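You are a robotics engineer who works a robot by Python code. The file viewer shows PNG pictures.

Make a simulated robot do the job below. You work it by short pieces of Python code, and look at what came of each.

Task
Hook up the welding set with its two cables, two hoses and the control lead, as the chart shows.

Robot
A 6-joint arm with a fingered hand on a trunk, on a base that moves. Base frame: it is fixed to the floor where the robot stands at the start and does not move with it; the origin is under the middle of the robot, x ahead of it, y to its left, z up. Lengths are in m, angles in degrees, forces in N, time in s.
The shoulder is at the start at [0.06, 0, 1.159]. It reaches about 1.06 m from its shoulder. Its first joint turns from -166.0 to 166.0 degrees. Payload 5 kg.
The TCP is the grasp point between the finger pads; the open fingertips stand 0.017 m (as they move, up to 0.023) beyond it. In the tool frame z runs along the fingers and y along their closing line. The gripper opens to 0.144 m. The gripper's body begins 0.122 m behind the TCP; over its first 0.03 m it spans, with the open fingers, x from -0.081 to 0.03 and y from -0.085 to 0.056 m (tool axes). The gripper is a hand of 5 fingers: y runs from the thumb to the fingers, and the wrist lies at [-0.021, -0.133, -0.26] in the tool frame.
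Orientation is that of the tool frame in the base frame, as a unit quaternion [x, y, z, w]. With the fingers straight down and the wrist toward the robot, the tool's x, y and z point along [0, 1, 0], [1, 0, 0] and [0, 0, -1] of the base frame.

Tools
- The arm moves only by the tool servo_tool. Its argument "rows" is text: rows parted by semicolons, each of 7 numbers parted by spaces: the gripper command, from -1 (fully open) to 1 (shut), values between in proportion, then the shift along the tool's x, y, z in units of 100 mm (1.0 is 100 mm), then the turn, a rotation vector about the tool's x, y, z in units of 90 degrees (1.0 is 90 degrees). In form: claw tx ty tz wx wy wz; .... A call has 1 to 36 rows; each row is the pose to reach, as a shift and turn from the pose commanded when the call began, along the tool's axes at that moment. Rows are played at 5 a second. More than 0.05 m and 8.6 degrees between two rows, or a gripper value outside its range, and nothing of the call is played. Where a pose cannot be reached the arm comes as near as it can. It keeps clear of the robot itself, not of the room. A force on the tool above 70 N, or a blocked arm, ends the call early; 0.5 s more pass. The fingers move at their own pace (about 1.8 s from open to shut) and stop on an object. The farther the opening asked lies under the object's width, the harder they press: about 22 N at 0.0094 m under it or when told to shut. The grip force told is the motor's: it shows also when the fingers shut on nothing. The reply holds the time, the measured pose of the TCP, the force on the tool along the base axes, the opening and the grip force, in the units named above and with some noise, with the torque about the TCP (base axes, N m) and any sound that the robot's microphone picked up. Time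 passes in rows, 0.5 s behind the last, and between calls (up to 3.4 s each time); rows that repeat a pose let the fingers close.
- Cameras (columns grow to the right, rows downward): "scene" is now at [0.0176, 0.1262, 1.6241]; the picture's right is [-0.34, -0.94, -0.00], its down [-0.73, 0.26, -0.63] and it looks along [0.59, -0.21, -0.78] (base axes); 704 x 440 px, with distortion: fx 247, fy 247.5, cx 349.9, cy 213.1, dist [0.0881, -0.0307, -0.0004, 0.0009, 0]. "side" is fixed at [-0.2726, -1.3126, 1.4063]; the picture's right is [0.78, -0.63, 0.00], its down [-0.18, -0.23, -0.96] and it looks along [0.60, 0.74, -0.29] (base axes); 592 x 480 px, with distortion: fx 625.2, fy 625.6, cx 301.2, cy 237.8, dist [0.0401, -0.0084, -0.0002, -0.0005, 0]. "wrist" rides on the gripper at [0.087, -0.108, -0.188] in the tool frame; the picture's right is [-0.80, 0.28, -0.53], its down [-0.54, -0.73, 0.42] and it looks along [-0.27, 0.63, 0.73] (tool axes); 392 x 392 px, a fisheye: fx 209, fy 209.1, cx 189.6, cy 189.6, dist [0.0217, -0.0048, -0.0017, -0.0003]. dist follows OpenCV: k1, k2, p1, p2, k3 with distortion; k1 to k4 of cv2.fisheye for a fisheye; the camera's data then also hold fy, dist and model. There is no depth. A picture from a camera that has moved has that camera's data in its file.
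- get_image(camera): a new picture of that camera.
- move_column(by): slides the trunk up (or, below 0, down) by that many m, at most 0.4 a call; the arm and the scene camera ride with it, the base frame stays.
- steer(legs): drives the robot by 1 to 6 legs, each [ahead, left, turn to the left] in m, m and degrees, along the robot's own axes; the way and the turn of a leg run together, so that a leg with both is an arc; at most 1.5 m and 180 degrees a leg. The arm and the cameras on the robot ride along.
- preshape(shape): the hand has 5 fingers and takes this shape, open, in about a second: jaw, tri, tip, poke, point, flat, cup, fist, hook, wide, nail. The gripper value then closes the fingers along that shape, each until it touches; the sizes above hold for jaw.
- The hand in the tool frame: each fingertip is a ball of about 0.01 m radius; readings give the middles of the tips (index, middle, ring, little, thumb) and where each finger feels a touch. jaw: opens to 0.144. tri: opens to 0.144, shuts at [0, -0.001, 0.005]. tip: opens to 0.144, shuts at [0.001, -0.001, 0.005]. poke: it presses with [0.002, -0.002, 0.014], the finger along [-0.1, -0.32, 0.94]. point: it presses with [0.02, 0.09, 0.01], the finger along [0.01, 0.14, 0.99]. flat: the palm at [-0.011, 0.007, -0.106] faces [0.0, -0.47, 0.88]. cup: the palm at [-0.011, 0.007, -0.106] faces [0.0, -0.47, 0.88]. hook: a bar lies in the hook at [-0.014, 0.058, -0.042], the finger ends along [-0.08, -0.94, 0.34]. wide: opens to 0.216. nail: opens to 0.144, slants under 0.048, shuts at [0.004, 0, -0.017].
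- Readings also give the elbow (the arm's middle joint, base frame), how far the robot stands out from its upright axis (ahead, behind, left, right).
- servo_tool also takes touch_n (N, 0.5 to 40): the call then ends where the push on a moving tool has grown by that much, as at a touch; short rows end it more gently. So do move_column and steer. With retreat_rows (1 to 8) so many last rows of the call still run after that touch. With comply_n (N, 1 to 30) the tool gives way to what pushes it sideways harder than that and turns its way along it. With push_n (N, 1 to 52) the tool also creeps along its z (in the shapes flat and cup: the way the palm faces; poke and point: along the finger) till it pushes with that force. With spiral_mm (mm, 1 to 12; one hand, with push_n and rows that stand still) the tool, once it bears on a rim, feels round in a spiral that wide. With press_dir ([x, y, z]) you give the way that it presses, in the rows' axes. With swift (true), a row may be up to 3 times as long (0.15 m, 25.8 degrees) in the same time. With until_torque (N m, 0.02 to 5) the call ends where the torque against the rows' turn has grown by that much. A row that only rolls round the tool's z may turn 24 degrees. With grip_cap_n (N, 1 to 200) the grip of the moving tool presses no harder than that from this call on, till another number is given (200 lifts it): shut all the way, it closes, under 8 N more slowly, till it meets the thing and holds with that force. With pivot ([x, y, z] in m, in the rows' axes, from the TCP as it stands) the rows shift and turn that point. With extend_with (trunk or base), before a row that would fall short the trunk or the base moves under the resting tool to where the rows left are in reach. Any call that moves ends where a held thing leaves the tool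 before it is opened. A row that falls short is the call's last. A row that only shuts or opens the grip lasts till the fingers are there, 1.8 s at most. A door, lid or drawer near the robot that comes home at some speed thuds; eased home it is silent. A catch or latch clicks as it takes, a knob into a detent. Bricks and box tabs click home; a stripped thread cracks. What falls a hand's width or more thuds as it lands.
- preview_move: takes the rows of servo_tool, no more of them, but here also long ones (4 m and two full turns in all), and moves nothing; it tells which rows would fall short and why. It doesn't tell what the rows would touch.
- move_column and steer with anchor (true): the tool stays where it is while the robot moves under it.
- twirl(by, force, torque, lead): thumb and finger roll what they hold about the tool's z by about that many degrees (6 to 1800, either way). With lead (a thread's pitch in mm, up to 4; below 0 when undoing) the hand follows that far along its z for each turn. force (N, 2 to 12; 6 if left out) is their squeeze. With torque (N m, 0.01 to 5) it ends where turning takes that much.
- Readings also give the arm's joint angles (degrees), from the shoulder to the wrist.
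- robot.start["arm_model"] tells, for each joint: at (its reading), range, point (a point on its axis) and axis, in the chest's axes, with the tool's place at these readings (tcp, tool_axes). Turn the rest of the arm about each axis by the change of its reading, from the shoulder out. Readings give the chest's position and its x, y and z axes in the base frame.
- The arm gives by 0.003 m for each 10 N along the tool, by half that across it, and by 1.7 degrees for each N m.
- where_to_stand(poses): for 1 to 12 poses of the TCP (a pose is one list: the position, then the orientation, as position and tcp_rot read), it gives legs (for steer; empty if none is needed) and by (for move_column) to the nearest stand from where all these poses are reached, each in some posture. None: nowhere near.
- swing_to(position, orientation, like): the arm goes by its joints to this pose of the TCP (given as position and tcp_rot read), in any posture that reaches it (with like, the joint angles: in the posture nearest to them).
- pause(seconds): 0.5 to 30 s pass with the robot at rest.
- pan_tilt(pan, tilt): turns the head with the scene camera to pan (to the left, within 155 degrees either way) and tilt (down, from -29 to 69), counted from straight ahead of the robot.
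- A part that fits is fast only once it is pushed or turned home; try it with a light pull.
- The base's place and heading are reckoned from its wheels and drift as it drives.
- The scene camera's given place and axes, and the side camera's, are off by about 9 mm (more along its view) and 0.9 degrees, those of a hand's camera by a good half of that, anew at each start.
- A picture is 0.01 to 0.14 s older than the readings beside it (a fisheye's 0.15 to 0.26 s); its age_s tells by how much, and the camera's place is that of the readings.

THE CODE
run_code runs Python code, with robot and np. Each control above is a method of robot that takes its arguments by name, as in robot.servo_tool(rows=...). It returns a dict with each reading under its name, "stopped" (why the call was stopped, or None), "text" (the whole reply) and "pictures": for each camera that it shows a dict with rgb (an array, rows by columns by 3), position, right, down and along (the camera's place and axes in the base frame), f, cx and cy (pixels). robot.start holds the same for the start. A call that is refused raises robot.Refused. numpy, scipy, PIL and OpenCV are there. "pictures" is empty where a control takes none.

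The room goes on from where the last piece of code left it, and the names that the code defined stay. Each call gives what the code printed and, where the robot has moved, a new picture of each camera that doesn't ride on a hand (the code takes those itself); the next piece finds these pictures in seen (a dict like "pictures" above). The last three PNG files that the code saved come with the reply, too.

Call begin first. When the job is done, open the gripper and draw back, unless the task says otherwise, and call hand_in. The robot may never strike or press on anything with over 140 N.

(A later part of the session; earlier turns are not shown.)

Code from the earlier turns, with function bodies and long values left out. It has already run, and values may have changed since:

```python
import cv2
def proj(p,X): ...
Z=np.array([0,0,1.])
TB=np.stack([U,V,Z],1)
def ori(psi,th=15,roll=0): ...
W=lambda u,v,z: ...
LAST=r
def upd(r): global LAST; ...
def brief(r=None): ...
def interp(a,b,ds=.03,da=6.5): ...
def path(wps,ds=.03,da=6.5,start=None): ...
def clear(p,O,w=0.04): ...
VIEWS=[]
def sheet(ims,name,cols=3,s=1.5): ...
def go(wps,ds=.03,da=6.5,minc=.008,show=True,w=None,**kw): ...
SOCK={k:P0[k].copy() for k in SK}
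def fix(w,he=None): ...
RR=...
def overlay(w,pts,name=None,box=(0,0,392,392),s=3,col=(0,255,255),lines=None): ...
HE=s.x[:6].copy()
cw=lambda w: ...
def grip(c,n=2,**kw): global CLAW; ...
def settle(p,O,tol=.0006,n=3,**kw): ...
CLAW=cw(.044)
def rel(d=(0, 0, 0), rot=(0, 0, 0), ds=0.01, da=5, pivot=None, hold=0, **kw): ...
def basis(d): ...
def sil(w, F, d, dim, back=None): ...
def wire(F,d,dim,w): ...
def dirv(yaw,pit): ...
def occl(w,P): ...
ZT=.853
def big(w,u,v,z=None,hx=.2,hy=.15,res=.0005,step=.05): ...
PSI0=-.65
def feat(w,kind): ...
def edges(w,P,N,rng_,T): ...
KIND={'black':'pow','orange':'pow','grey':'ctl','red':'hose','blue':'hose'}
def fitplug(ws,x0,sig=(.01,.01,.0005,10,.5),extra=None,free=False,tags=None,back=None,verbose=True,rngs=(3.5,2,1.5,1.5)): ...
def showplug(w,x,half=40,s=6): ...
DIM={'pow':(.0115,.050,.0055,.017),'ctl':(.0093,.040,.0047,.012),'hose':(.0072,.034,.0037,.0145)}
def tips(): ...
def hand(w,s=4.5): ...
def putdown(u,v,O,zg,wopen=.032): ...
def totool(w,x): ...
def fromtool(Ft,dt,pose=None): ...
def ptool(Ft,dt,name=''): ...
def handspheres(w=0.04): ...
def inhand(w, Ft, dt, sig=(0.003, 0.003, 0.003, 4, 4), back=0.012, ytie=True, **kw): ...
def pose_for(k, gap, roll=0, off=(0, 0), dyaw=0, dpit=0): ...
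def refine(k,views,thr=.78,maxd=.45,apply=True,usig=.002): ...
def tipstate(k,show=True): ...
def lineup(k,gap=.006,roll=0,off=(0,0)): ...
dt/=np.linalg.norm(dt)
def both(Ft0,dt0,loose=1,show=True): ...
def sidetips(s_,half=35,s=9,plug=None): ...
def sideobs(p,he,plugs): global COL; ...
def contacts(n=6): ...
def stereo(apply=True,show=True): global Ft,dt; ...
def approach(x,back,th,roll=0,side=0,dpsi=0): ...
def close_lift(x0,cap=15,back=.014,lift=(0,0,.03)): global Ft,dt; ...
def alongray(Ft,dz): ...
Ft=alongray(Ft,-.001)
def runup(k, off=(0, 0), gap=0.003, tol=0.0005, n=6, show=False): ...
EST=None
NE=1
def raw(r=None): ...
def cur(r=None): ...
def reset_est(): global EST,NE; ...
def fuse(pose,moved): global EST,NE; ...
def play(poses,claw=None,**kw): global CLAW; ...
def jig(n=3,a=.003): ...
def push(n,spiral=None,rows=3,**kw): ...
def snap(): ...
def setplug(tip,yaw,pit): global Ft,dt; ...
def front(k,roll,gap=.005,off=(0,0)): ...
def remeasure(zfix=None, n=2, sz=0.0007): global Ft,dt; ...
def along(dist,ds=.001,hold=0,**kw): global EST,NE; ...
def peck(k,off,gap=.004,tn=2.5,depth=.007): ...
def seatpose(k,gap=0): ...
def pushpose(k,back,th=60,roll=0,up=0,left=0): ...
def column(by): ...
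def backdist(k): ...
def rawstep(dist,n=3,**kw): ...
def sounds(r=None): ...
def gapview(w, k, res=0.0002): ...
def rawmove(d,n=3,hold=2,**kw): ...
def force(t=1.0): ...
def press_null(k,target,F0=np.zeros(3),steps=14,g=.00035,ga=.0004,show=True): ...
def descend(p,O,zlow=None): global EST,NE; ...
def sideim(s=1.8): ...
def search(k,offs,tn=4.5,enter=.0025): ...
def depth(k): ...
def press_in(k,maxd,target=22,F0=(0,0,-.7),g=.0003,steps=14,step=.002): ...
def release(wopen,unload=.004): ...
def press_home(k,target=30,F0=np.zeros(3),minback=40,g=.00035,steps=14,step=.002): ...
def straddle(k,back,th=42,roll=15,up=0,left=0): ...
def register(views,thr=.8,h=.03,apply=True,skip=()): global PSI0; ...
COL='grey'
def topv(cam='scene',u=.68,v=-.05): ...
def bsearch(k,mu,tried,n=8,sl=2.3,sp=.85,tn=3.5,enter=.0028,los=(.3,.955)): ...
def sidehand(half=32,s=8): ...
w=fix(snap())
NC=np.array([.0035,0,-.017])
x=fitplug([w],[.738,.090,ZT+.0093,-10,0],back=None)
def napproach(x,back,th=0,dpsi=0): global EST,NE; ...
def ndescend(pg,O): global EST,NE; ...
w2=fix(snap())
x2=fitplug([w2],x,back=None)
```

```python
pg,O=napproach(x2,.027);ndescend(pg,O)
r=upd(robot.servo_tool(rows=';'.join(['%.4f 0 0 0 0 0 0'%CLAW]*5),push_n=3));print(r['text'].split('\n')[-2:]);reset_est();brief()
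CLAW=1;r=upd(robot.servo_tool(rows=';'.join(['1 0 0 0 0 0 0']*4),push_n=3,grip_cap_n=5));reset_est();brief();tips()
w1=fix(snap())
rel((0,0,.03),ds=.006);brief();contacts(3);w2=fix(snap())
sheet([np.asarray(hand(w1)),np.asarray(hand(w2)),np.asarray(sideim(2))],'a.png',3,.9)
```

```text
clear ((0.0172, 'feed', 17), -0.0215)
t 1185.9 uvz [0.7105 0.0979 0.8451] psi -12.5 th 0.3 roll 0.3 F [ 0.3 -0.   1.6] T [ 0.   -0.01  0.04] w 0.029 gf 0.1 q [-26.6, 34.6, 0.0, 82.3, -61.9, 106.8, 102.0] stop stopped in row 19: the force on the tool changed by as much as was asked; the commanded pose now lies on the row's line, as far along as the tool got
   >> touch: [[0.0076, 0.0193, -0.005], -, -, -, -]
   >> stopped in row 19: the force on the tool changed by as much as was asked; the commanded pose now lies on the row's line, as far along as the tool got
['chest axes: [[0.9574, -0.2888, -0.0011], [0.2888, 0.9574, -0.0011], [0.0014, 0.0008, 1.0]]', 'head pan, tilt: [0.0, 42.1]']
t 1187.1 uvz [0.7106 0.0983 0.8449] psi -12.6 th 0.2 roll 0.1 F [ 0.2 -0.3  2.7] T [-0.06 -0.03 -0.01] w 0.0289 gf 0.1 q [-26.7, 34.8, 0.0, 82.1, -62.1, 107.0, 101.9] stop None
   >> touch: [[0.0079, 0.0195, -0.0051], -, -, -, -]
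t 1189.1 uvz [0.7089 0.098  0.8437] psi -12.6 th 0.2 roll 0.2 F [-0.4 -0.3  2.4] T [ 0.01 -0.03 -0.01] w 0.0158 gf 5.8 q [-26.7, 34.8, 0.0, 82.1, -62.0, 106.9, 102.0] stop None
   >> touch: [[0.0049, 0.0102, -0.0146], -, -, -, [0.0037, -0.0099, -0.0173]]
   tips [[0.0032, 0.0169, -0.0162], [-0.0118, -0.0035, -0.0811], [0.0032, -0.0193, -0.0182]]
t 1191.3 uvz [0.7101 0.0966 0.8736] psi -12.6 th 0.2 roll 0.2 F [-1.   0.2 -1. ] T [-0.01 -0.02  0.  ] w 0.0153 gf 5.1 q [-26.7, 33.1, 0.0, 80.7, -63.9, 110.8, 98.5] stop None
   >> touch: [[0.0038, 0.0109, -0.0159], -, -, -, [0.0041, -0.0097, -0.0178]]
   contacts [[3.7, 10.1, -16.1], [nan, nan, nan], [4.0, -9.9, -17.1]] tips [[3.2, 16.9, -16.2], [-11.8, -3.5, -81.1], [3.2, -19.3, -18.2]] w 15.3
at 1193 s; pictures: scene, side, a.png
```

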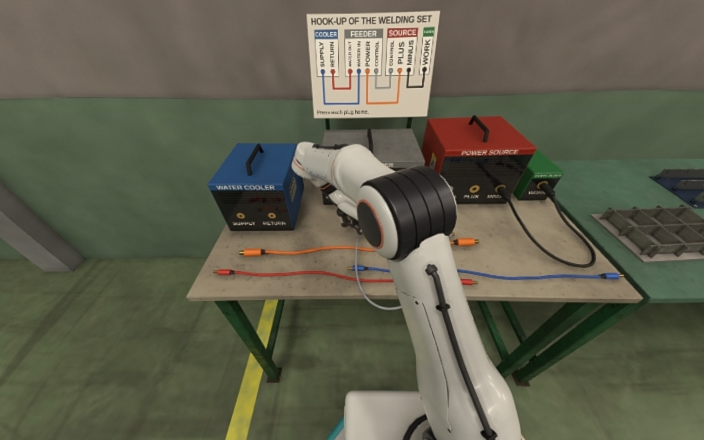

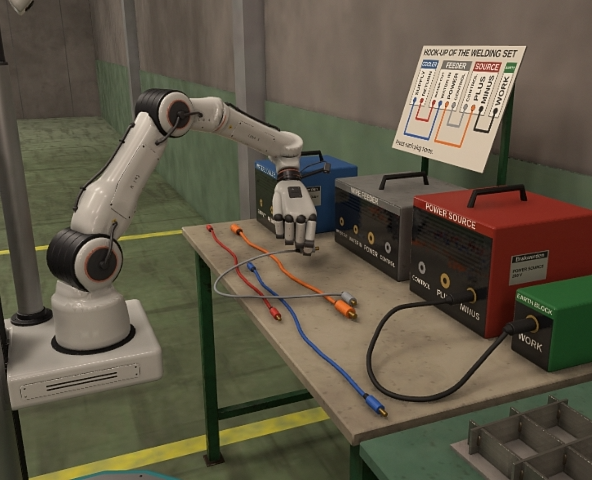

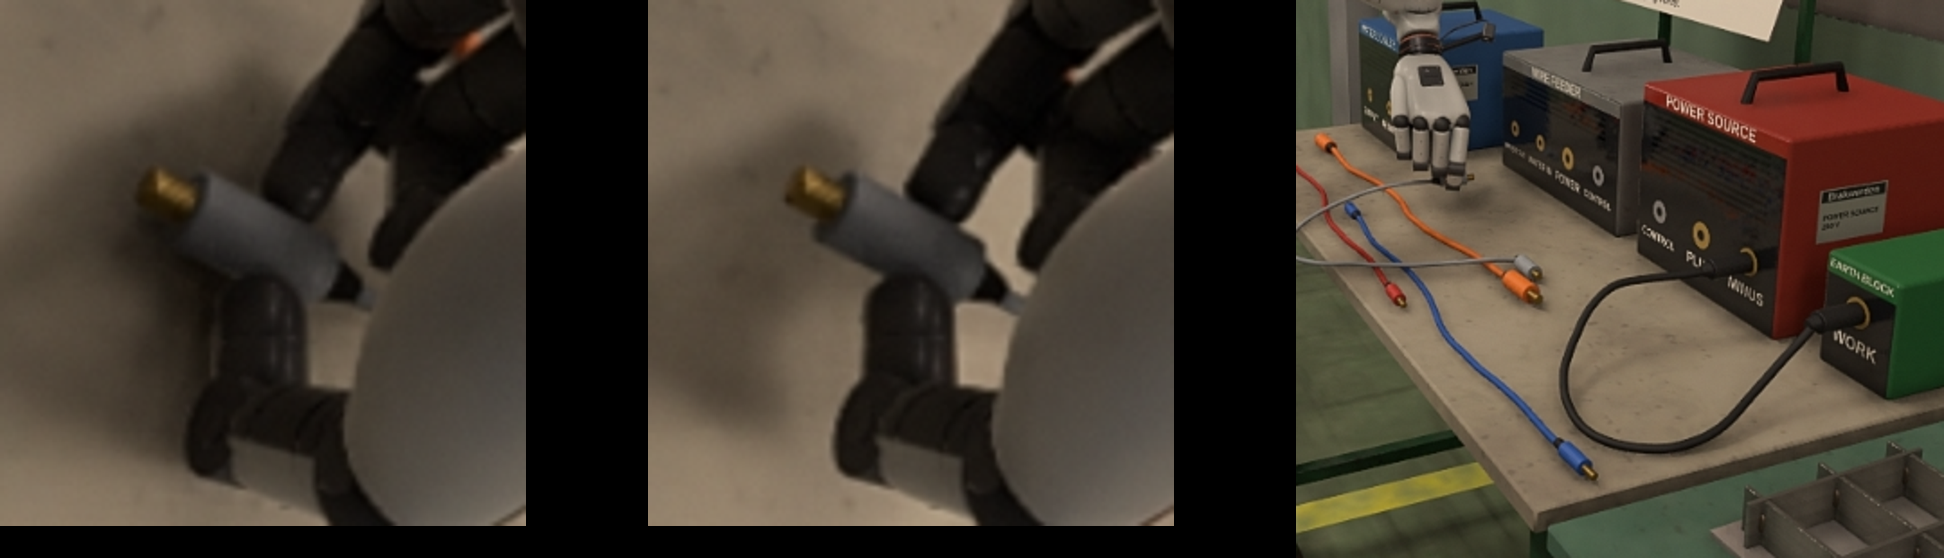

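```python
def nmeasure(z0=-16,pit=0,n=2,w=None,free_pitch=False):
    global Ft,dt
    out=[]
    for i in range(n if w is None else 1):
        ww=w or fix(snap())
        def extra(y):
            F2,d2=totool(ww,y);a2=F2-d2*(F2[0]-NC[0])/d2[0]
            return np.r_[(a2[2]-z0/1000)/.0002,(d2[2]-np.sin(np.radians(pit)))/(.3 if free_pitch else .005),a2[1]/.003]
        x=fitplug([ww],fromtool(Ft,dt,ww['tcp']),sig=(.01,.01,.01,20,20),extra=extra,back=None,verbose=False,rngs=(6,4,3,2,1.5,1.5))
        Ft,dt=totool(ww,x);out.append((Ft,dt))
    Ft=np.mean([o[0] for o in out],0);dt=np.mean([o[1] for o in out],0);dt/=np.linalg.norm(dt)
    a2=Ft-dt*(Ft[0]-NC[0])/dt[0]
    print('   in hand F',np.round(Ft*1000,1),'tip',np.round((Ft+dt*DIM[KIND[COL]][3])*1000,1),'yaw %.1f pitch %.1f'%(np.degrees(np.arcsin(dt[1])),np.degrees(np.arctan2(dt[2],dt[0]))),'pinch y %.1f'%(a2[1]*1000))
    return np.asarray(showplug(ww,x))
print(HE if 'HE' in globals() else '')
Ft=np.array([.0305,0,-.016]);dt=np.array([1.,0,0])
i1=nmeasure(w=w1);i2=nmeasure(w=w2)
grip(1,3,grip_cap_n=10);brief();contacts(3);i3=nmeasure();i4=nmeasure(free_pitch=True)
sheet([i1,i2,i3,i4],'a.png',4,1)
```

```text
[ 0.0015 -0.0093  0.0092 -0.0118  0.0056  0.0021]
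   in hand F [ 28.3  -0.5 -16. ] tip [ 40.2  -1.3 -16. ] yaw -3.9 pitch -0.0 pinch y 1.1
   in hand F [ 26.8  -0.5 -16. ] tip [ 38.7  -1.5 -16. ] yaw -4.8 pitch 0.0 pinch y 1.5
t 1194.0 uvz [0.7094 0.0969 0.8733] psi -12.6 th 0.2 roll 0.2 F [ 0.   0.3 -0.6] T [0.02 0.02 0.  ] w 0.0153 gf 10.7 q [-26.6, 33.1, 0.0, 80.6, -64.0, 110.9, 98.4] stop None
   >> touch: [[0.0036, 0.0102, -0.0167], -, -, -, [0.0042, -0.01, -0.017]]
   contacts [[4.3, 9.9, -17.0], [nan, nan, nan], [3.7, -10.2, -16.7]] tips [[3.2, 16.9, -16.2], [-12.4, -3.0, -83.1], [2.7, -19.1, -19.4]] w 15.3
   in hand F [ 27.3   0.7 -16. ] tip [ 39.3  -0.2 -16. ] yaw -4.0 pitch 0.0 pinch y 2.3
   in hand F [ 27.1   1.9 -13.7] tip [ 39.    1.7 -12.5] yaw -0.9 pitch 5.7 pinch y 2.3
at 1198 s; pictures: scene, side, a.png
```

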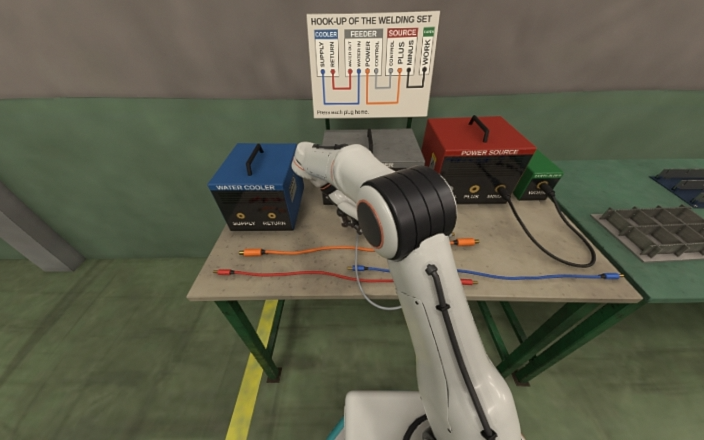

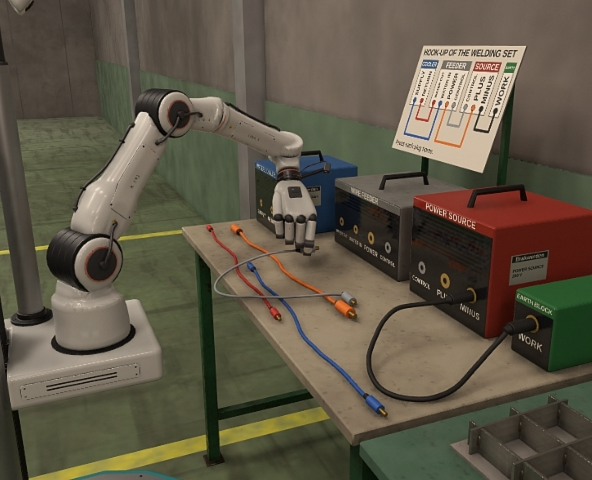

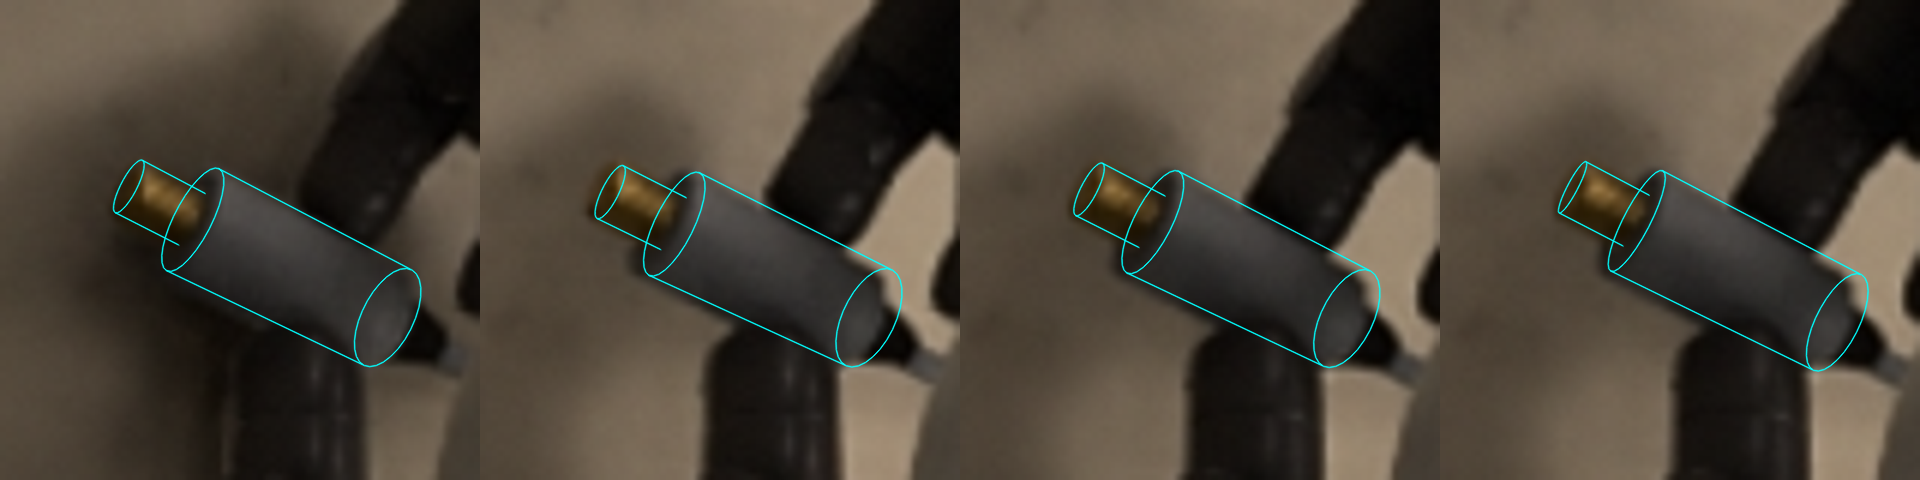

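```python
SOCK['fctl']=W(.8605,-.0771,.9233);k='fctl'
i1=nmeasure(-19.3,0)
for rl in (0,5,10,15,20): print(rl,clear(*pose_for(k,-.010,rl),.02))
roll=12;n1=len(VIEWS)
go([(W(.71,.06,.915),cur()[1]),pose_for(k,.12,roll)],ds=.012,da=3,show=False);jig(3);w=fix(snap())
for gap in (.105,.09):
    go([pose_for(k,gap,roll)],ds=.008,show=False);jig(2);w=fix(snap())
ims=refine(k,range(n1,len(VIEWS)),apply=False)
i2=nmeasure(-19.3,0);contacts(2)
sheet([i1,i2,np.asarray(sideim(1.5))]+[cv2.resize(i,None,fx=3,fy=3) for i in ims[:3]],'a.png',3,1)
```

```text
in hand F [ 28.5  -1.1 -19.3] tip [ 40.5  -2.  -19.3] yaw -4.1 pitch 0.0 pinch y 0.7
0 ((-0.01, 'feedH', 17), 0.0355)
5 ((-0.0074, 'feed', 9), 0.0349)
10 ((-0.0073, 'feed', 9), 0.0334)
15 ((-0.0072, 'feed', 9), 0.0321)
20 ((-0.0071, 'feed', 9), 0.0311)
refine fctl [177, 178] shift [-0.2 -0.1  0.3] sd [0.7 0.6 1.9] res [ 0.3 -0.  -0.3  0. ]
    [ 0.8605 -0.0771  0.9233]
   in hand F [ 28.1  -1.3 -19.3] tip [ 40.1  -2.  -19.3] yaw -3.6 pitch 0.0 pinch y 0.3
   contacts [[4.7, 9.9, -17.2], [nan, nan, nan], [3.2, -10.1, -17.2]] tips [[3.2, 16.9, -16.2], [-12.4, -3.0, -83.1], [3.1, -17.9, -17.8]] w 15.0
at 1213 s; pictures: scene, side, a.png
```

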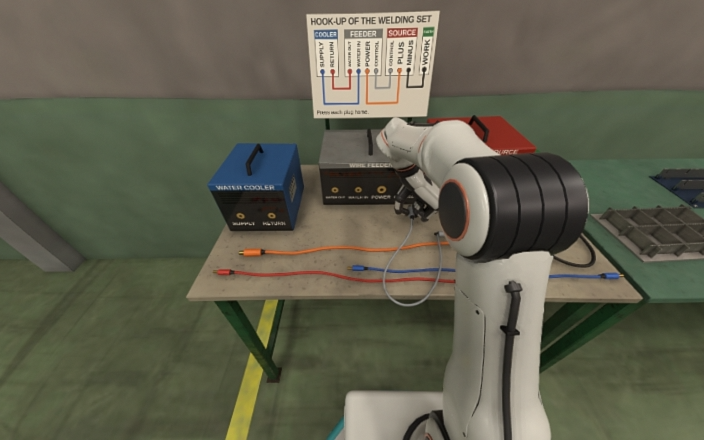

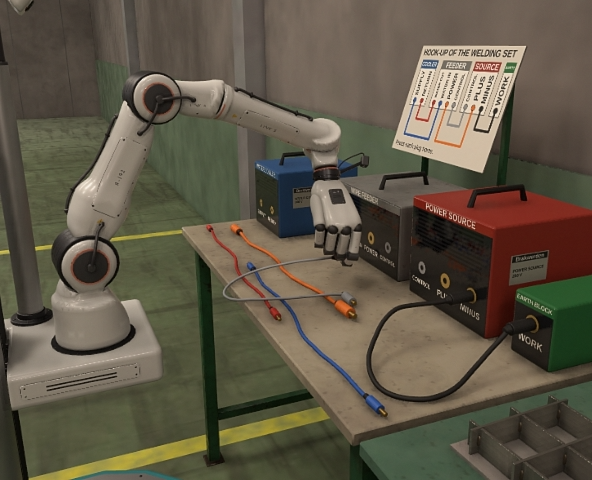

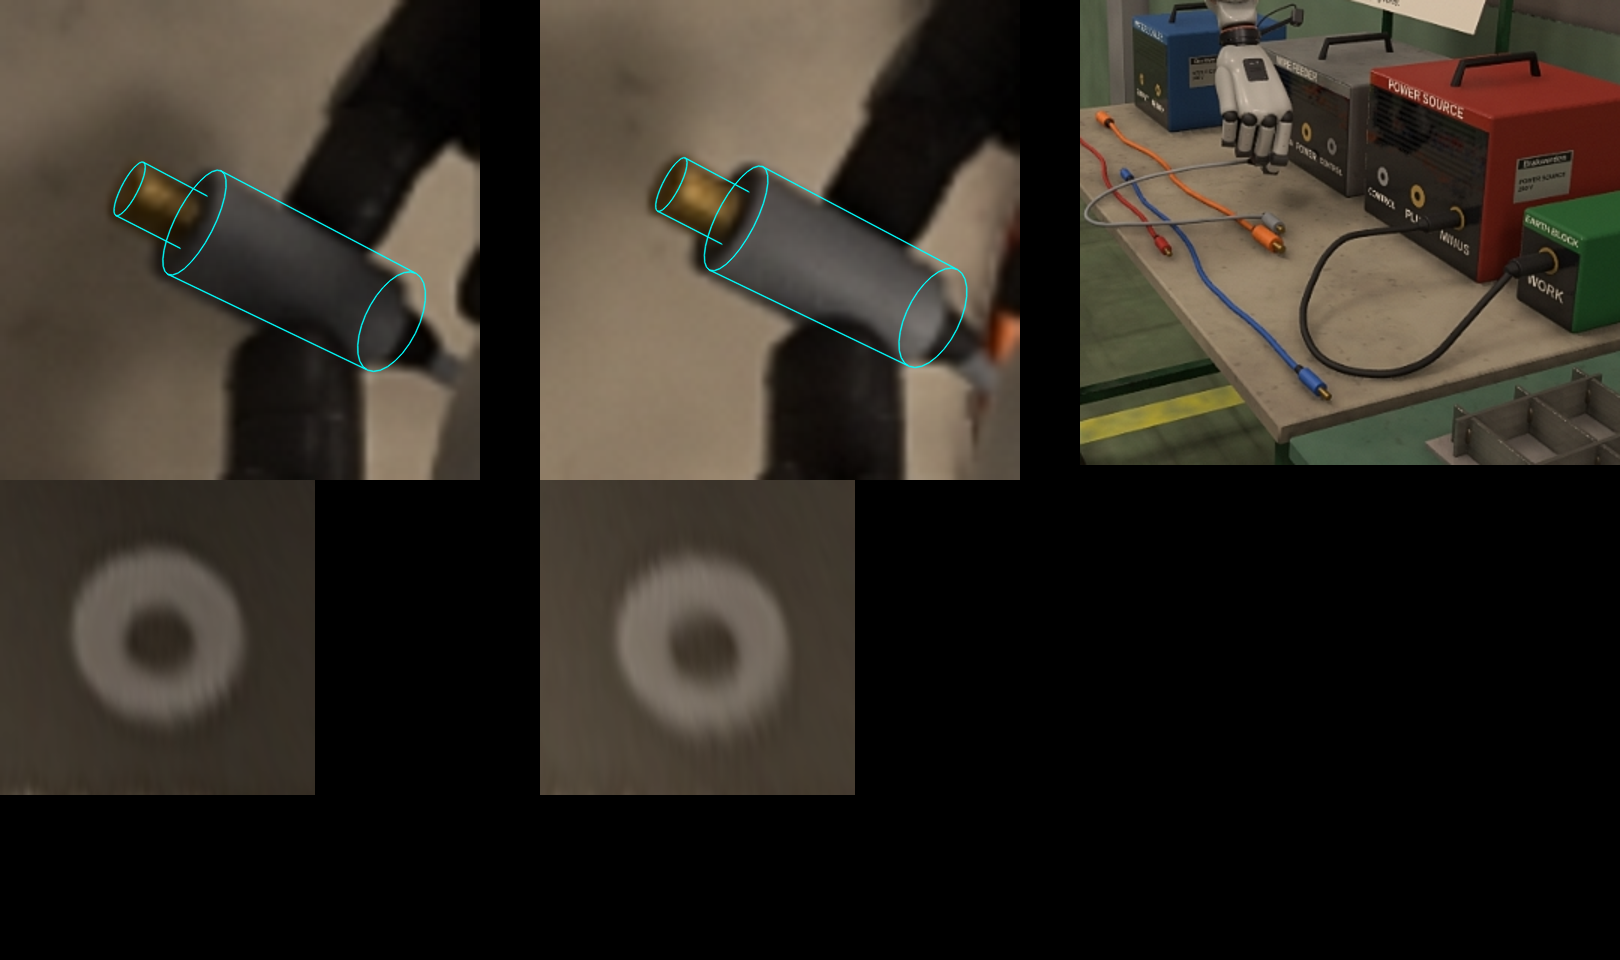

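```python
setplug((40.1,-2.0,-19.3),-1.2,3.)
print(clear(*pose_for(k,-.008,roll),.02))
front(k,roll,.006);brief()
TR=[];ok=bsearch(k,(0,0),TR,n=4,sl=1.3,sp=.8,tn=3);brief()
```

```text
((0.0022, 'feed', 9), 0.03)
   tip depth -6.3 left -0.2 up 0.1 mm  yaw 0.0 pitch 0.0
t 1220.3 uvz [ 0.8139 -0.0746  0.9024] psi -2.3 th 2.7 roll 11.7 F [-0.3 -0.8 -0.2] T [ 0.02  0.01 -0.04] w 0.0146 gf 10.4 q [-4.8, 31.6, 0.0, 75.8, -52.5, 88.8, 78.7] stop None
   >> touch: [[0.004, 0.0103, -0.0166], -, -, -, [0.0041, -0.009, -0.0178]]
peck [-0. -0.] -> depth -1.8 (left 0.1 up -0.1) F [-2.3  0.8 -0.6] stop []
peck [-0.3 -1. ] -> depth -0.5 (left -0.4 up -1.1) F [ 1.   0.3 -0.8] stop []
peck [0.3 1. ] -> depth -0.9 (left 0.5 up 1.1) F [-2.7  1.2 -0.4] stop []
peck [-0.9  0.3] -> depth -0.8 (left -0.9 up 0.3) F [-1.9 -0.4 -0.5] stop []
t 1233.6 uvz [ 0.8207 -0.074   0.9028] psi -2.4 th 2.8 roll 11.8 F [-1.9 -0.4 -0.5] T [-0.02 -0.01 -0.03] w 0.0127 gf 10.1 q [-4.7, 32.6, 0.0, 74.3, -52.6, 89.3, 78.2] stop stopped in row 9: the force on the tool changed by as much as was asked; the commanded pose now lies on the row's line, as far along as the tool got
   >> touch: [[0.0038, 0.0095, -0.0156], -, -, -, [0.0044, -0.009, -0.0169]]
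   >> stopped in row 9: the force on the tool changed by as much as was asked; the commanded pose now lies on the row's line, as far along as the tool got
at 1234 s; pictures: scene, side
```

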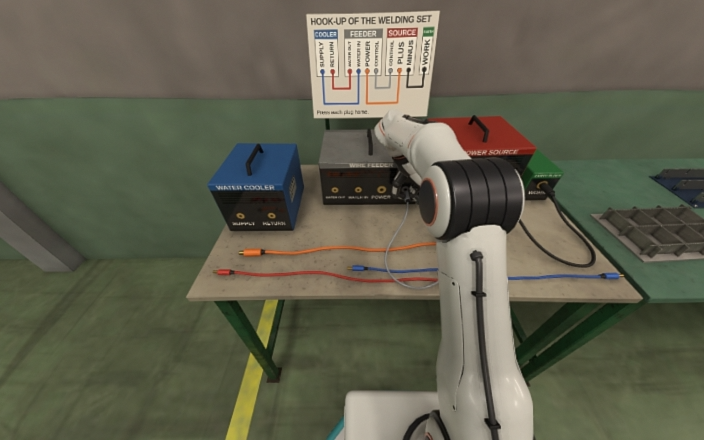

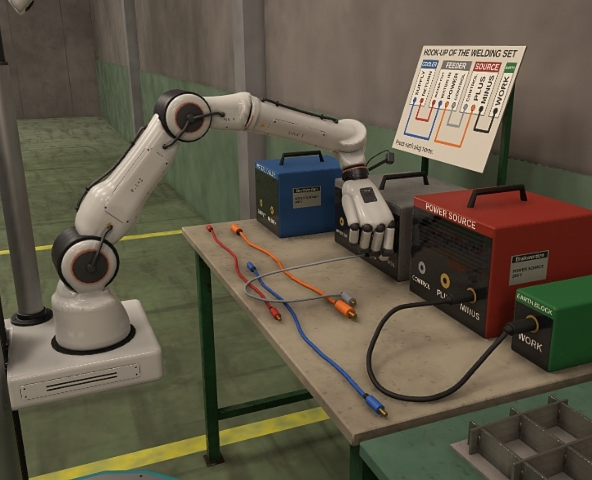

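```python
along(-.01,ds=.002);go([pose_for(k,.075,roll)],ds=.012,show=False);jig(2)
i2=nmeasure(-19.3,0);contacts(2)
sheet([i2,np.asarray(sideim(1.5))],'a.png',3,1)
```

```text
in hand F [ 27.3   0.5 -19.3] tip [ 39.3   0.5 -19.3] yaw -0.0 pitch 0.0 pinch y 0.5
   contacts [[3.6, 10.0, -17.3], [nan, nan, nan], [2.5, -9.9, -16.4]] tips [[3.9, 14.8, -16.5], [-12.4, -3.0, -83.1], [3.1, -19.7, -18.1]] w 14.6
at 1240 s; pictures: scene, side, a.png
```

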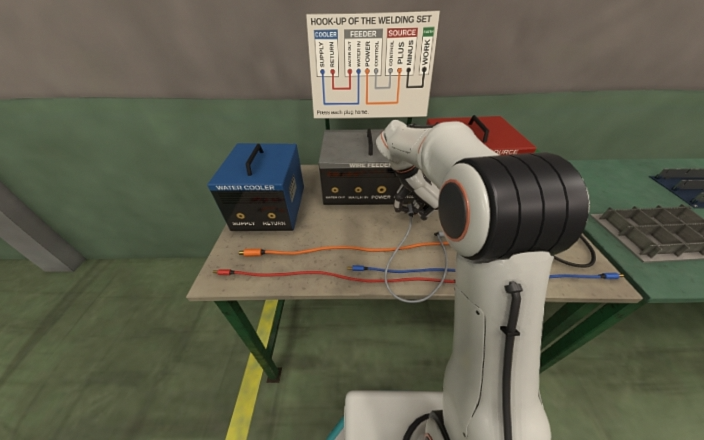

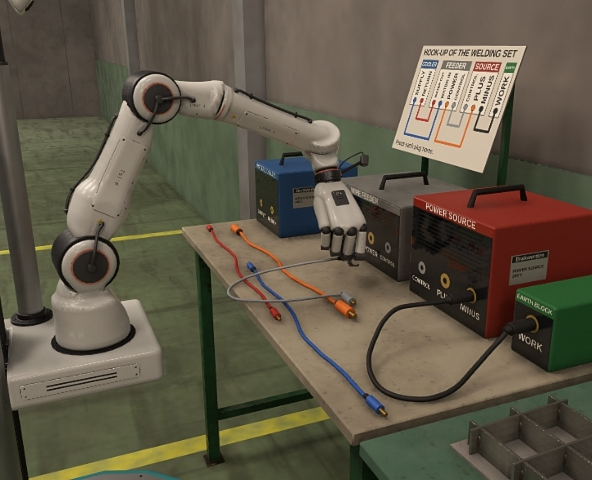

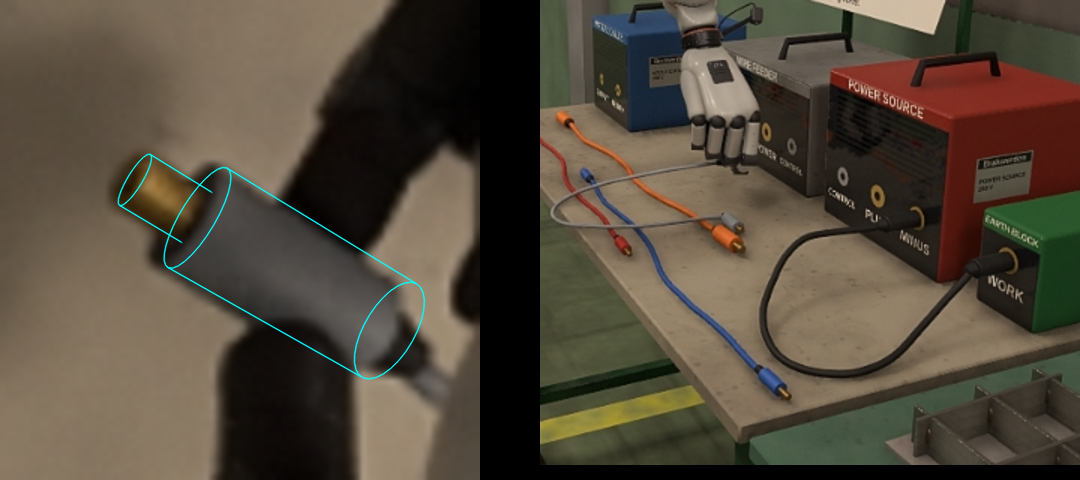

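```python
print(RR)
O=ori(0,6);pg=np.array([.725,-.02,0])
go([(W(.73,-.03,.89),O),(W(.725,-.02,ZT+.02),O)],ds=.01,show=False);jig(2)
ndescend(pg,O)
grip(cw(.027),2);w0=fix(snap())
Ft=np.array([.028,0,-.0175]);dt=np.array([np.cos(.105),0,np.sin(.105)]);x0=fromtool(Ft,dt);x0[2]=ZT+.0093;x0[4]=0
x=fitplug([w0],x0,back=None,rngs=(6,4,3,2,1.5,1.5));ptool(*totool(w0,x));brief()
sheet([np.asarray(showplug(w0,x)),np.asarray(sideim(1.5))],'a.png',3,1)
```

```text
{'supply': (0.004, 0.012), 'return': (0.004, 0.012), 'wout': (0.004, 0.012), 'win': (0.004, 0.012), 'power': (0.0062, 0.016), 'plus': (0.0062, 0.016), 'minus': (0.0062, 0.016), 'work': (0.0062, 0.016), 'fctl': (0.005, 0.0135), 'sctl': (0.005, 0.0135)}
t 1249.0 uvz [ 0.7262 -0.019   0.8446] psi -0.1 th 5.9 roll 0.3 F [-0.1 -0.   1.6] T [-0.01  0.01 -0.05] w 0.0148 gf 10.4 q [-17.2, 23.2, 0.0, 100.6, -63.1, 81.1, 104.8] stop stopped in row 21: the force on the tool changed by as much as was asked; the commanded pose now lies on the row's line, as far along as the tool got
   >> touch: [[0.0043, 0.0098, -0.0168], -, -, -, [0.002, -0.0104, -0.0173]]
   >> stopped in row 21: the force on the tool changed by as much as was asked; the commanded pose now lies on the row's line, as far along as the tool got
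plug grey [  0.7498  -0.0234   0.8624 -10.0074  -0.0148] n [46] cost 14.3 
   in hand  F mm [ 26.5   3.4 -15.1] yaw(y) 10.0 pitch(z) 6.0 axis at x=0 [  0.   -1.3 -17.9]
t 1251.2 uvz [ 0.7247 -0.0188  0.8442] psi -0.1 th 5.9 roll 0.3 F [-0.3  0.1 -0.1] T [ 0.02  0.02 -0.02] w 0.0266 gf 0.1 q [-17.3, 23.2, 0.0, 100.6, -63.1, 81.1, 104.9] stop None
at 1251 s; pictures: scene, side, a.png
```

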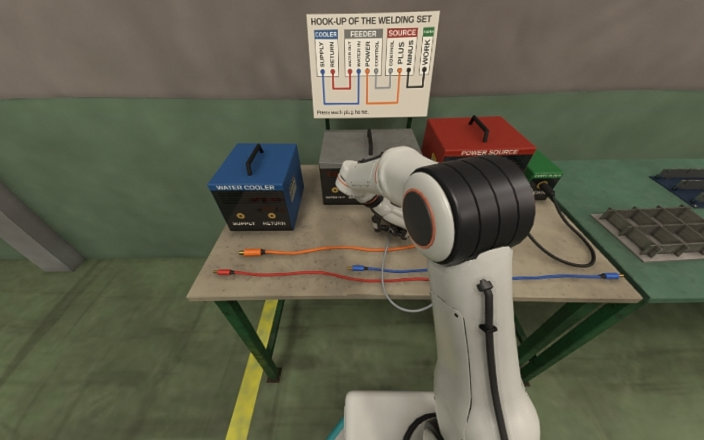

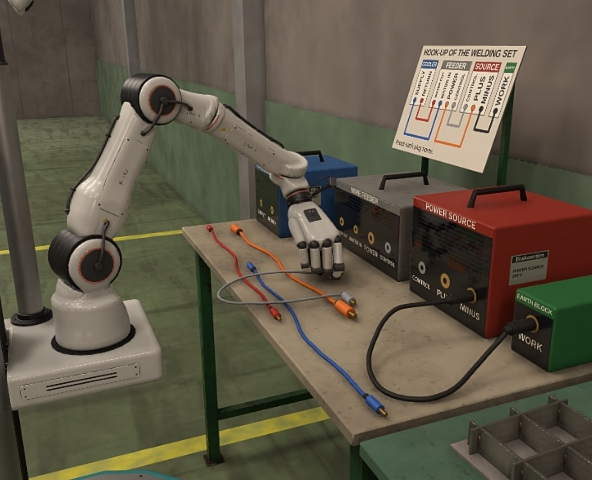

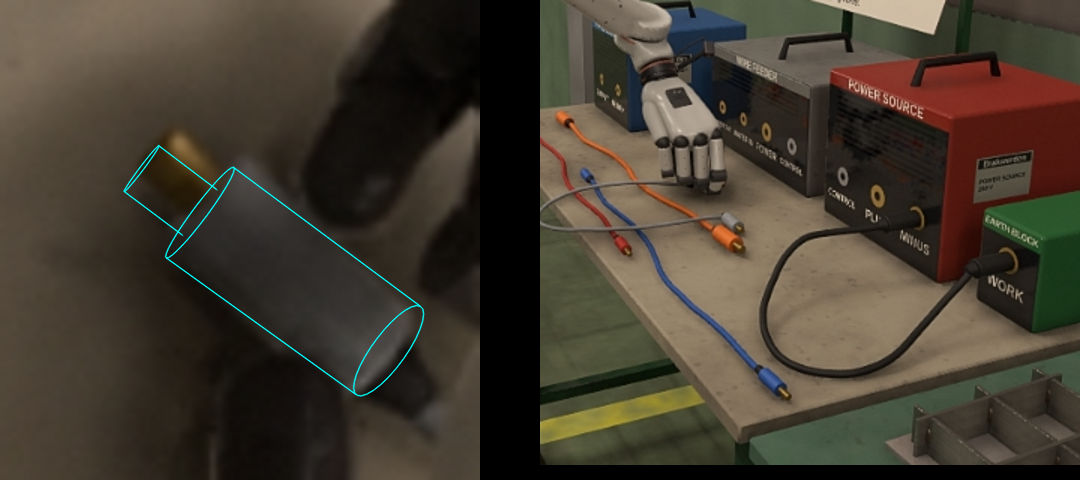

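```python
x=fitplug([w0],[.7485,-.027,ZT+.0093,-19,0],back=None,rngs=(4,3,2,1.5,1.5))
grip(cw(.032),2);rel((0,0,.004),ds=.002);w0=fix(snap());x=fitplug([w0],x,back=None,rngs=(6,4,3,2,1.5,1.5))
sheet([np.asarray(showplug(w0,x)),np.clip(255*(big(w0,.735,-.02,hx=.06,hy=.06,res=.00025,step=.02)/255.)**.6,0,255)],'a.png',3,1)
```

```text
plug grey [  0.7499  -0.0272   0.8623 -17.2361   0.1193] n [46] cost 10.5 
plug grey [  0.7498  -0.026    0.8625 -19.1641   0.1173] n [51] cost 15.9
at 1253 s; pictures: scene, side, a.png
```

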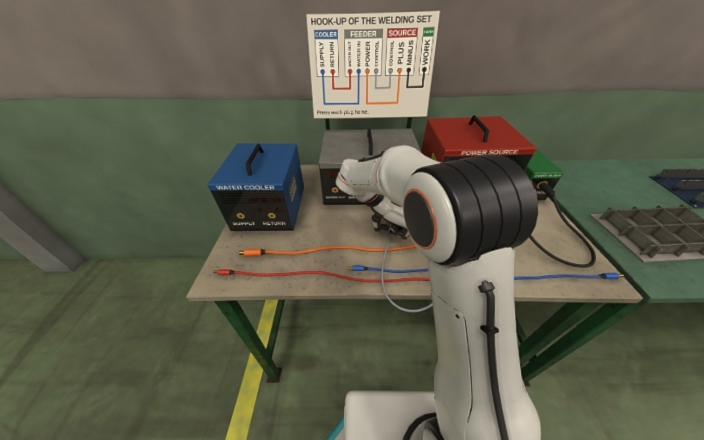

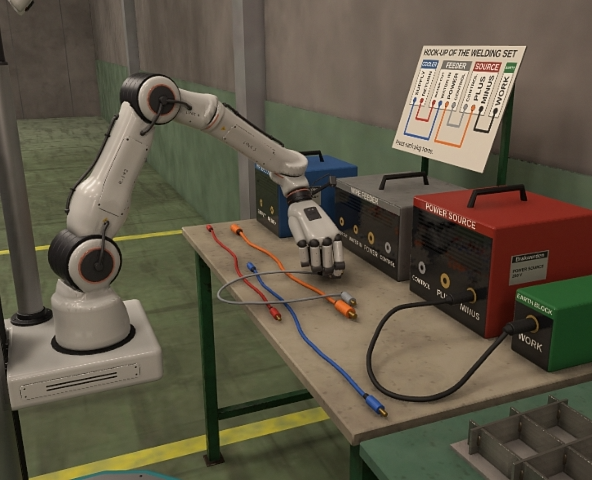

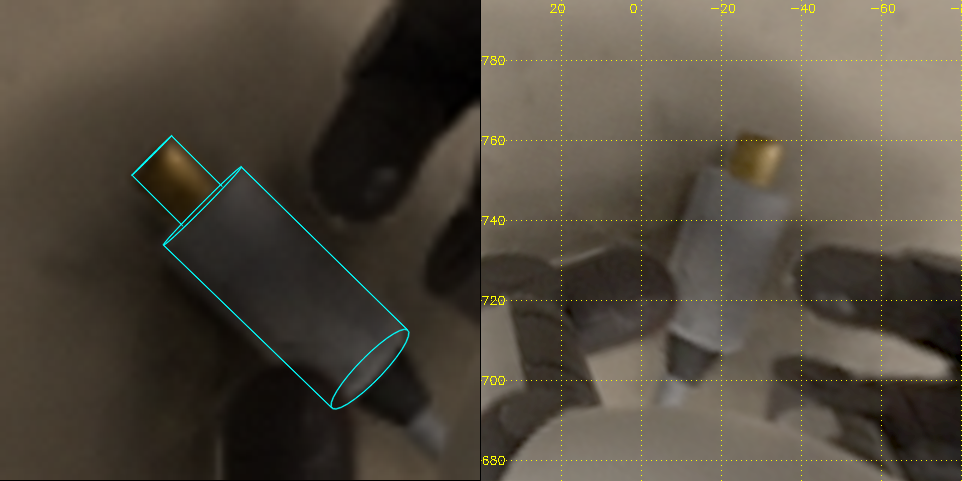

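```python
def nclose(cap=18,lift=.03):
    global CLAW
    r=upd(robot.servo_tool(rows=';'.join(['%.4f 0 0 0 0 0 0'%CLAW]*4),push_n=3))
    CLAW=1;r=upd(robot.servo_tool(rows=';'.join(['1 0 0 0 0 0 0']*4),push_n=3,grip_cap_n=5));reset_est();brief()
    grip(1,3,grip_cap_n=cap);w1=fix(snap());contacts(2)
    rel((0,0,lift),ds=.006);brief();contacts(3);return w1
rel((0,0,.025),ds=.006);grip(cw(.029),2)
pg,O=napproach(x,.026,th=6);w2=fix(snap());x2=fitplug([w2],x,back=None,rngs=(6,4,3,2,1.5,1.5))
pg,O=napproach(x2,.026,th=6);ndescend(pg,O)
w1=nclose(18)
Ft=np.array([.029,0,-.0166]);dt=np.array([np.cos(.105),0,np.sin(.105)])
i1=nmeasure(-19.3,6,w=w1);i2=nmeasure(-19.3,6)
sheet([np.asarray(showplug(w2,x2)),i1,i2],'a.png',3,1)
```

```text
clear ((0.0133, 'feed', 17), -0.0218)
plug grey [  0.7491  -0.0255   0.8627 -18.5991   0.0481] n [52] cost 7.8 
clear ((0.0148, 'feed', 17), -0.0218)
t 1268.0 uvz [ 0.7225 -0.0176  0.8432] psi -18.5 th 6.2 roll -0.1 F [-0.4 -0.3 -0.3] T [ 0.02 -0.01  0.04] w 0.0265 gf 5.0 q [-17.1, 29.6, 0.0, 91.2, -62.5, 96.4, 110.2] stop stopped in row 20: the force on the tool changed by as much as was asked; the commanded pose now lies on the row's line, as far along as the tool got
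   >> stopped in row 20: the force on the tool changed by as much as was asked; the commanded pose now lies on the row's line, as far along as the tool got
t 1270.2 uvz [ 0.7227 -0.0167  0.843 ] psi -18.7 th 6.2 roll -0.1 F [-0.4 -0.5  2.8] T [ 0.02 -0.03  0.03] w 0.0162 gf 4.5 q [-17.2, 29.6, 0.0, 91.2, -62.5, 96.4, 110.2] stop None
   >> touch: [[0.0052, 0.0112, -0.013], -, -, -, [0.0024, -0.0103, -0.0177]]
   contacts [[4.0, 9.8, -16.0], [nan, nan, nan], [3.0, -10.2, -18.4]] tips [[4.5, 16.5, -15.7], [-11.5, -2.7, -82.9], [3.3, -17.6, -17.8]] w 15.0
t 1274.2 uvz [ 0.7222 -0.0163  0.87  ] psi -18.7 th 6.2 roll -0.1 F [ 0.4 -0.3 -0.5] T [0.01 0.03 0.03] w 0.0149 gf 18.0 q [-17.1, 27.7, 0.0, 89.8, -63.8, 100.1, 106.7] stop None
   >> touch: [[0.0042, 0.0087, -0.0177], -, -, -, [0.0029, -0.0098, -0.0176]]
   contacts [[5.3, 8.8, -16.8], [nan, nan, nan], [3.0, -10.0, -17.7]] tips [[4.5, 16.5, -15.7], [-11.5, -2.7, -82.9], [3.3, -17.6, -17.8]] w 14.9
   in hand F [ 30.8  -0.4 -16.5] tip [ 42.7  -0.7 -15.2] yaw -1.4 pitch 6.0 pinch y 0.3
   in hand F [ 30.1  -0.4 -16.5] tip [ 42.   -0.9 -15.2] yaw -2.3 pitch 6.0 pinch y 0.6
at 1277 s; pictures: scene, side, a.png
```

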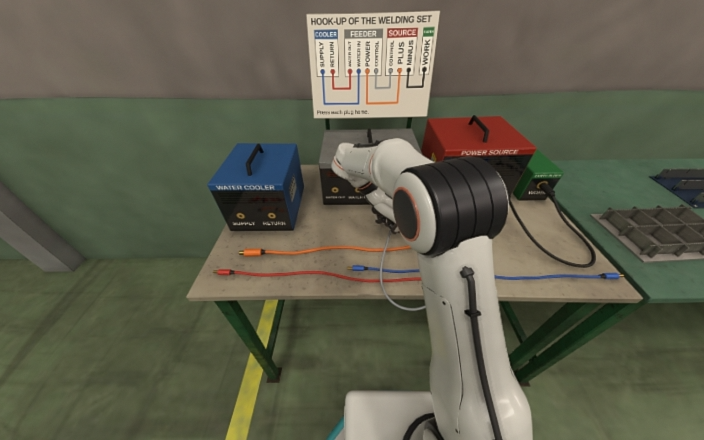

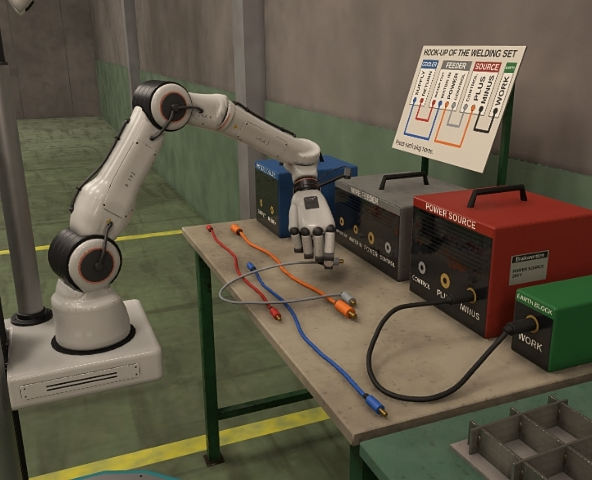

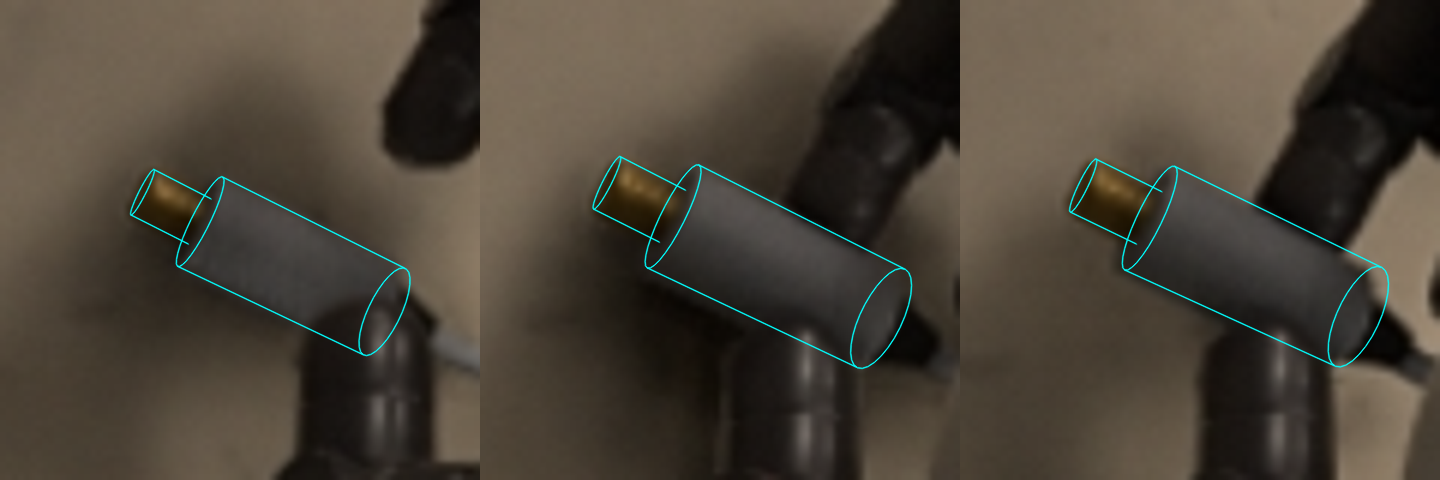

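```python
def peck(k,off,gap=.0025,tn=2.,depth=.0045):
    nn=dirv(PSI0,0);l=dirv(PSI0+90,0);e=tipstate(k,False);p,O=cur()
    b_=p-nn*(e[0]+gap+.001);a_=b_+l*(off[0]-e[1])+Z*(off[1]-e[2])
    play(path([(b_,O),(a_,O),(a_+nn*.001,O)],ds=.002)+[(a_+nn*.001,O)])
    for it in range(3):
        e=tipstate(k,False);r=along(max(depth-e[0],.0005),ds=.0003,touch_n=tn);e=tipstate(k,False)
        F=force(1.)
        if not r['stopped'] or F[0]<-.7 or 'left the tool' in str(r['stopped']): break
    print('peck',np.round(np.array(off)*1000,1),'-> depth %.1f (left %.1f up %.1f)'%tuple(e*1000),'F',np.round(F,1),'it',it,'stop' if r['stopped'] else 'FREE','w',LAST['grip_width'],sounds())
    if LAST['grip_width']<.006: raise RuntimeError('lost')
    return e[0],bool(r['stopped'])
n1=len(VIEWS)
go([(W(.71,-.03,.905),cur()[1]),pose_for(k,.10,roll)],ds=.012,da=3,show=False);jig(3);w=fix(snap())
go([pose_for(k,.085,roll)],ds=.008,show=False);jig(2);w=fix(snap())
i2=nmeasure(-19.3,6);ims=refine(k,range(n1,len(VIEWS)),apply=False)
print(clear(*pose_for(k,-.010,roll),.02))
front(k,roll,.006,(0,-.001));brief()
TR=[];ok=bsearch(k,(-.3,-1.),TR,n=3,sl=1.3,sp=.8,tn=2);brief()
```

```text
in hand F [ 30.3   0.8 -16.5] tip [ 42.2   0.8 -15.2] yaw 0.3 pitch 6.0 pinch y 0.6
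refine fctl [190, 191, 192, 193] shift [-0.3  1.   0.8] sd [0.6 0.6 2.1] res [ 0.8  1.7 -0.1 -0.2 -0.1 -0.1 -0.1 -0.1]
    [ 0.8605 -0.0771  0.9233]
((0.0077, 'feed', 0), 0.0314)
   tip depth -6.3 left 0.0 up -1.0 mm  yaw -0.0 pitch 0.0
t 1294.0 uvz [ 0.8127 -0.0716  0.9034] psi -1.7 th 6.1 roll 12.1 F [ 0.2  0.1 -0.2] T [-0.02 -0.06 -0.03] w 0.014 gf 18.0 q [-5.0, 28.5, 0.0, 80.7, -51.0, 82.8, 83.2] stop None
   >> touch: [[0.0034, 0.0096, -0.0166], -, -, -, [0.004, -0.0101, -0.018]]
peck [-0.3 -1. ] -> depth 0.1 (left -0.2 up -1.0) F [-2.4 -0.5 -0.1] it 0 stop w 0.0139 []
peck [-0.6 -2. ] -> depth -0.2 (left -0.7 up -2.1) F [-2.5  0.2 -0.6] it 0 stop w 0.0142 []
peck [0. 0.] -> depth -1.4 (left 0.2 up 0.1) F [-2.5  0.5 -0.3] it 0 stop w 0.0144 []
t 1309.1 uvz [ 0.8189 -0.0712  0.905 ] psi -1.7 th 6.2 roll 12.1 F [-2.5  0.5 -0.3] T [-0.03 -0.04 -0.03] w 0.0144 gf 17.7 q [-5.0, 29.4, 0.0, 79.2, -51.2, 83.4, 82.7] stop None
   >> touch: [[0.0046, 0.0097, -0.0165], -, -, -, [0.0043, -0.0102, -0.0177]]
at 1309 s; pictures: scene, side
```

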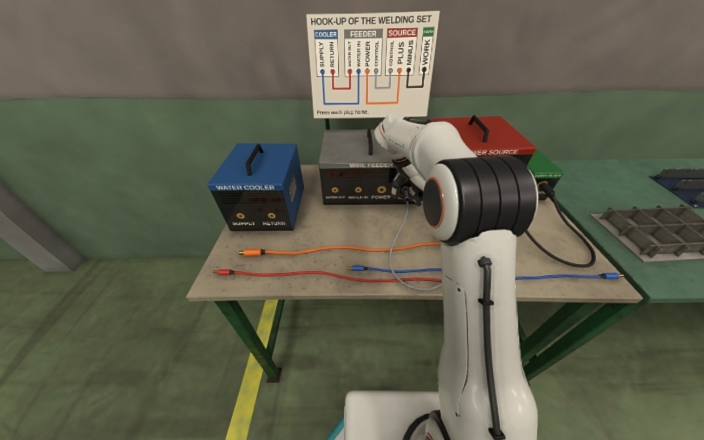

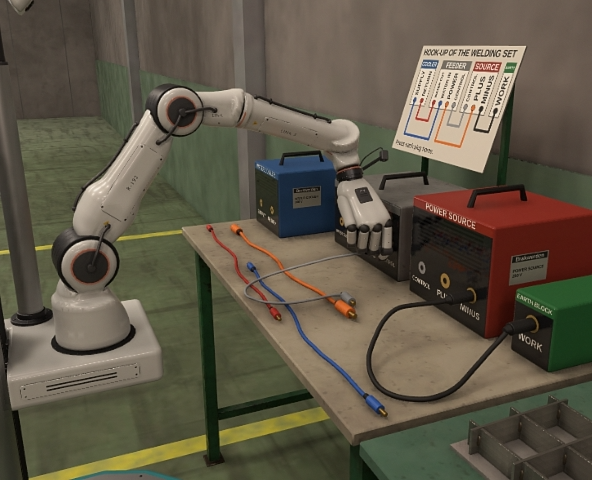

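```python
along(-.01,ds=.002);go([pose_for(k,.085,roll)],ds=.012,show=False);jig(2)
i2=nmeasure(-19.3,6);print(LAST['clock']);upd(robot.pause(seconds=15));i3=nmeasure(-19.3,6);contacts(2)
ws=[fix(snap()) for i in range(4)]
avg=np.mean([np.asarray(w_['rgb'],float) for w_ in ws],0);wa=dict(ws[-1]);wa['rgb']=avg.astype(np.uint8)
x=fromtool(Ft,dt);uv=proj(wa,TB@x[:3]-dirv(*x[3:5])*.014)
box=(int(uv[0])-42,int(uv[1])-36,int(uv[0])+42,int(uv[1])+36)
sheet([np.clip(255*(np.asarray(overlay(wa,[],box=box,s=11))/255.)**.7,0,255),np.asarray(overlay(wa,[],box=box,s=11,lines=wire(TB@x[:3],dirv(*x[3:5]),DIM['ctl'],wa)))],'a.png',2,1)
```

```text
in hand F [ 30.5   0.7 -16.5] tip [ 42.5   0.7 -15.2] yaw -0.1 pitch 6.0 pinch y 0.8
1314.9
   in hand F [ 30.6   0.7 -16.5] tip [ 42.5   0.7 -15.2] yaw -0.1 pitch 6.0 pinch y 0.8
   contacts [[4.9, 9.4, -16.4], [nan, nan, nan], [4.2, -9.6, -18.3]] tips [[4.8, 15.9, -16.1], [-11.5, -2.7, -82.9], [5.2, -18.4, -18.0]] w 14.4
at 1334 s; pictures: scene, side, a.png
```

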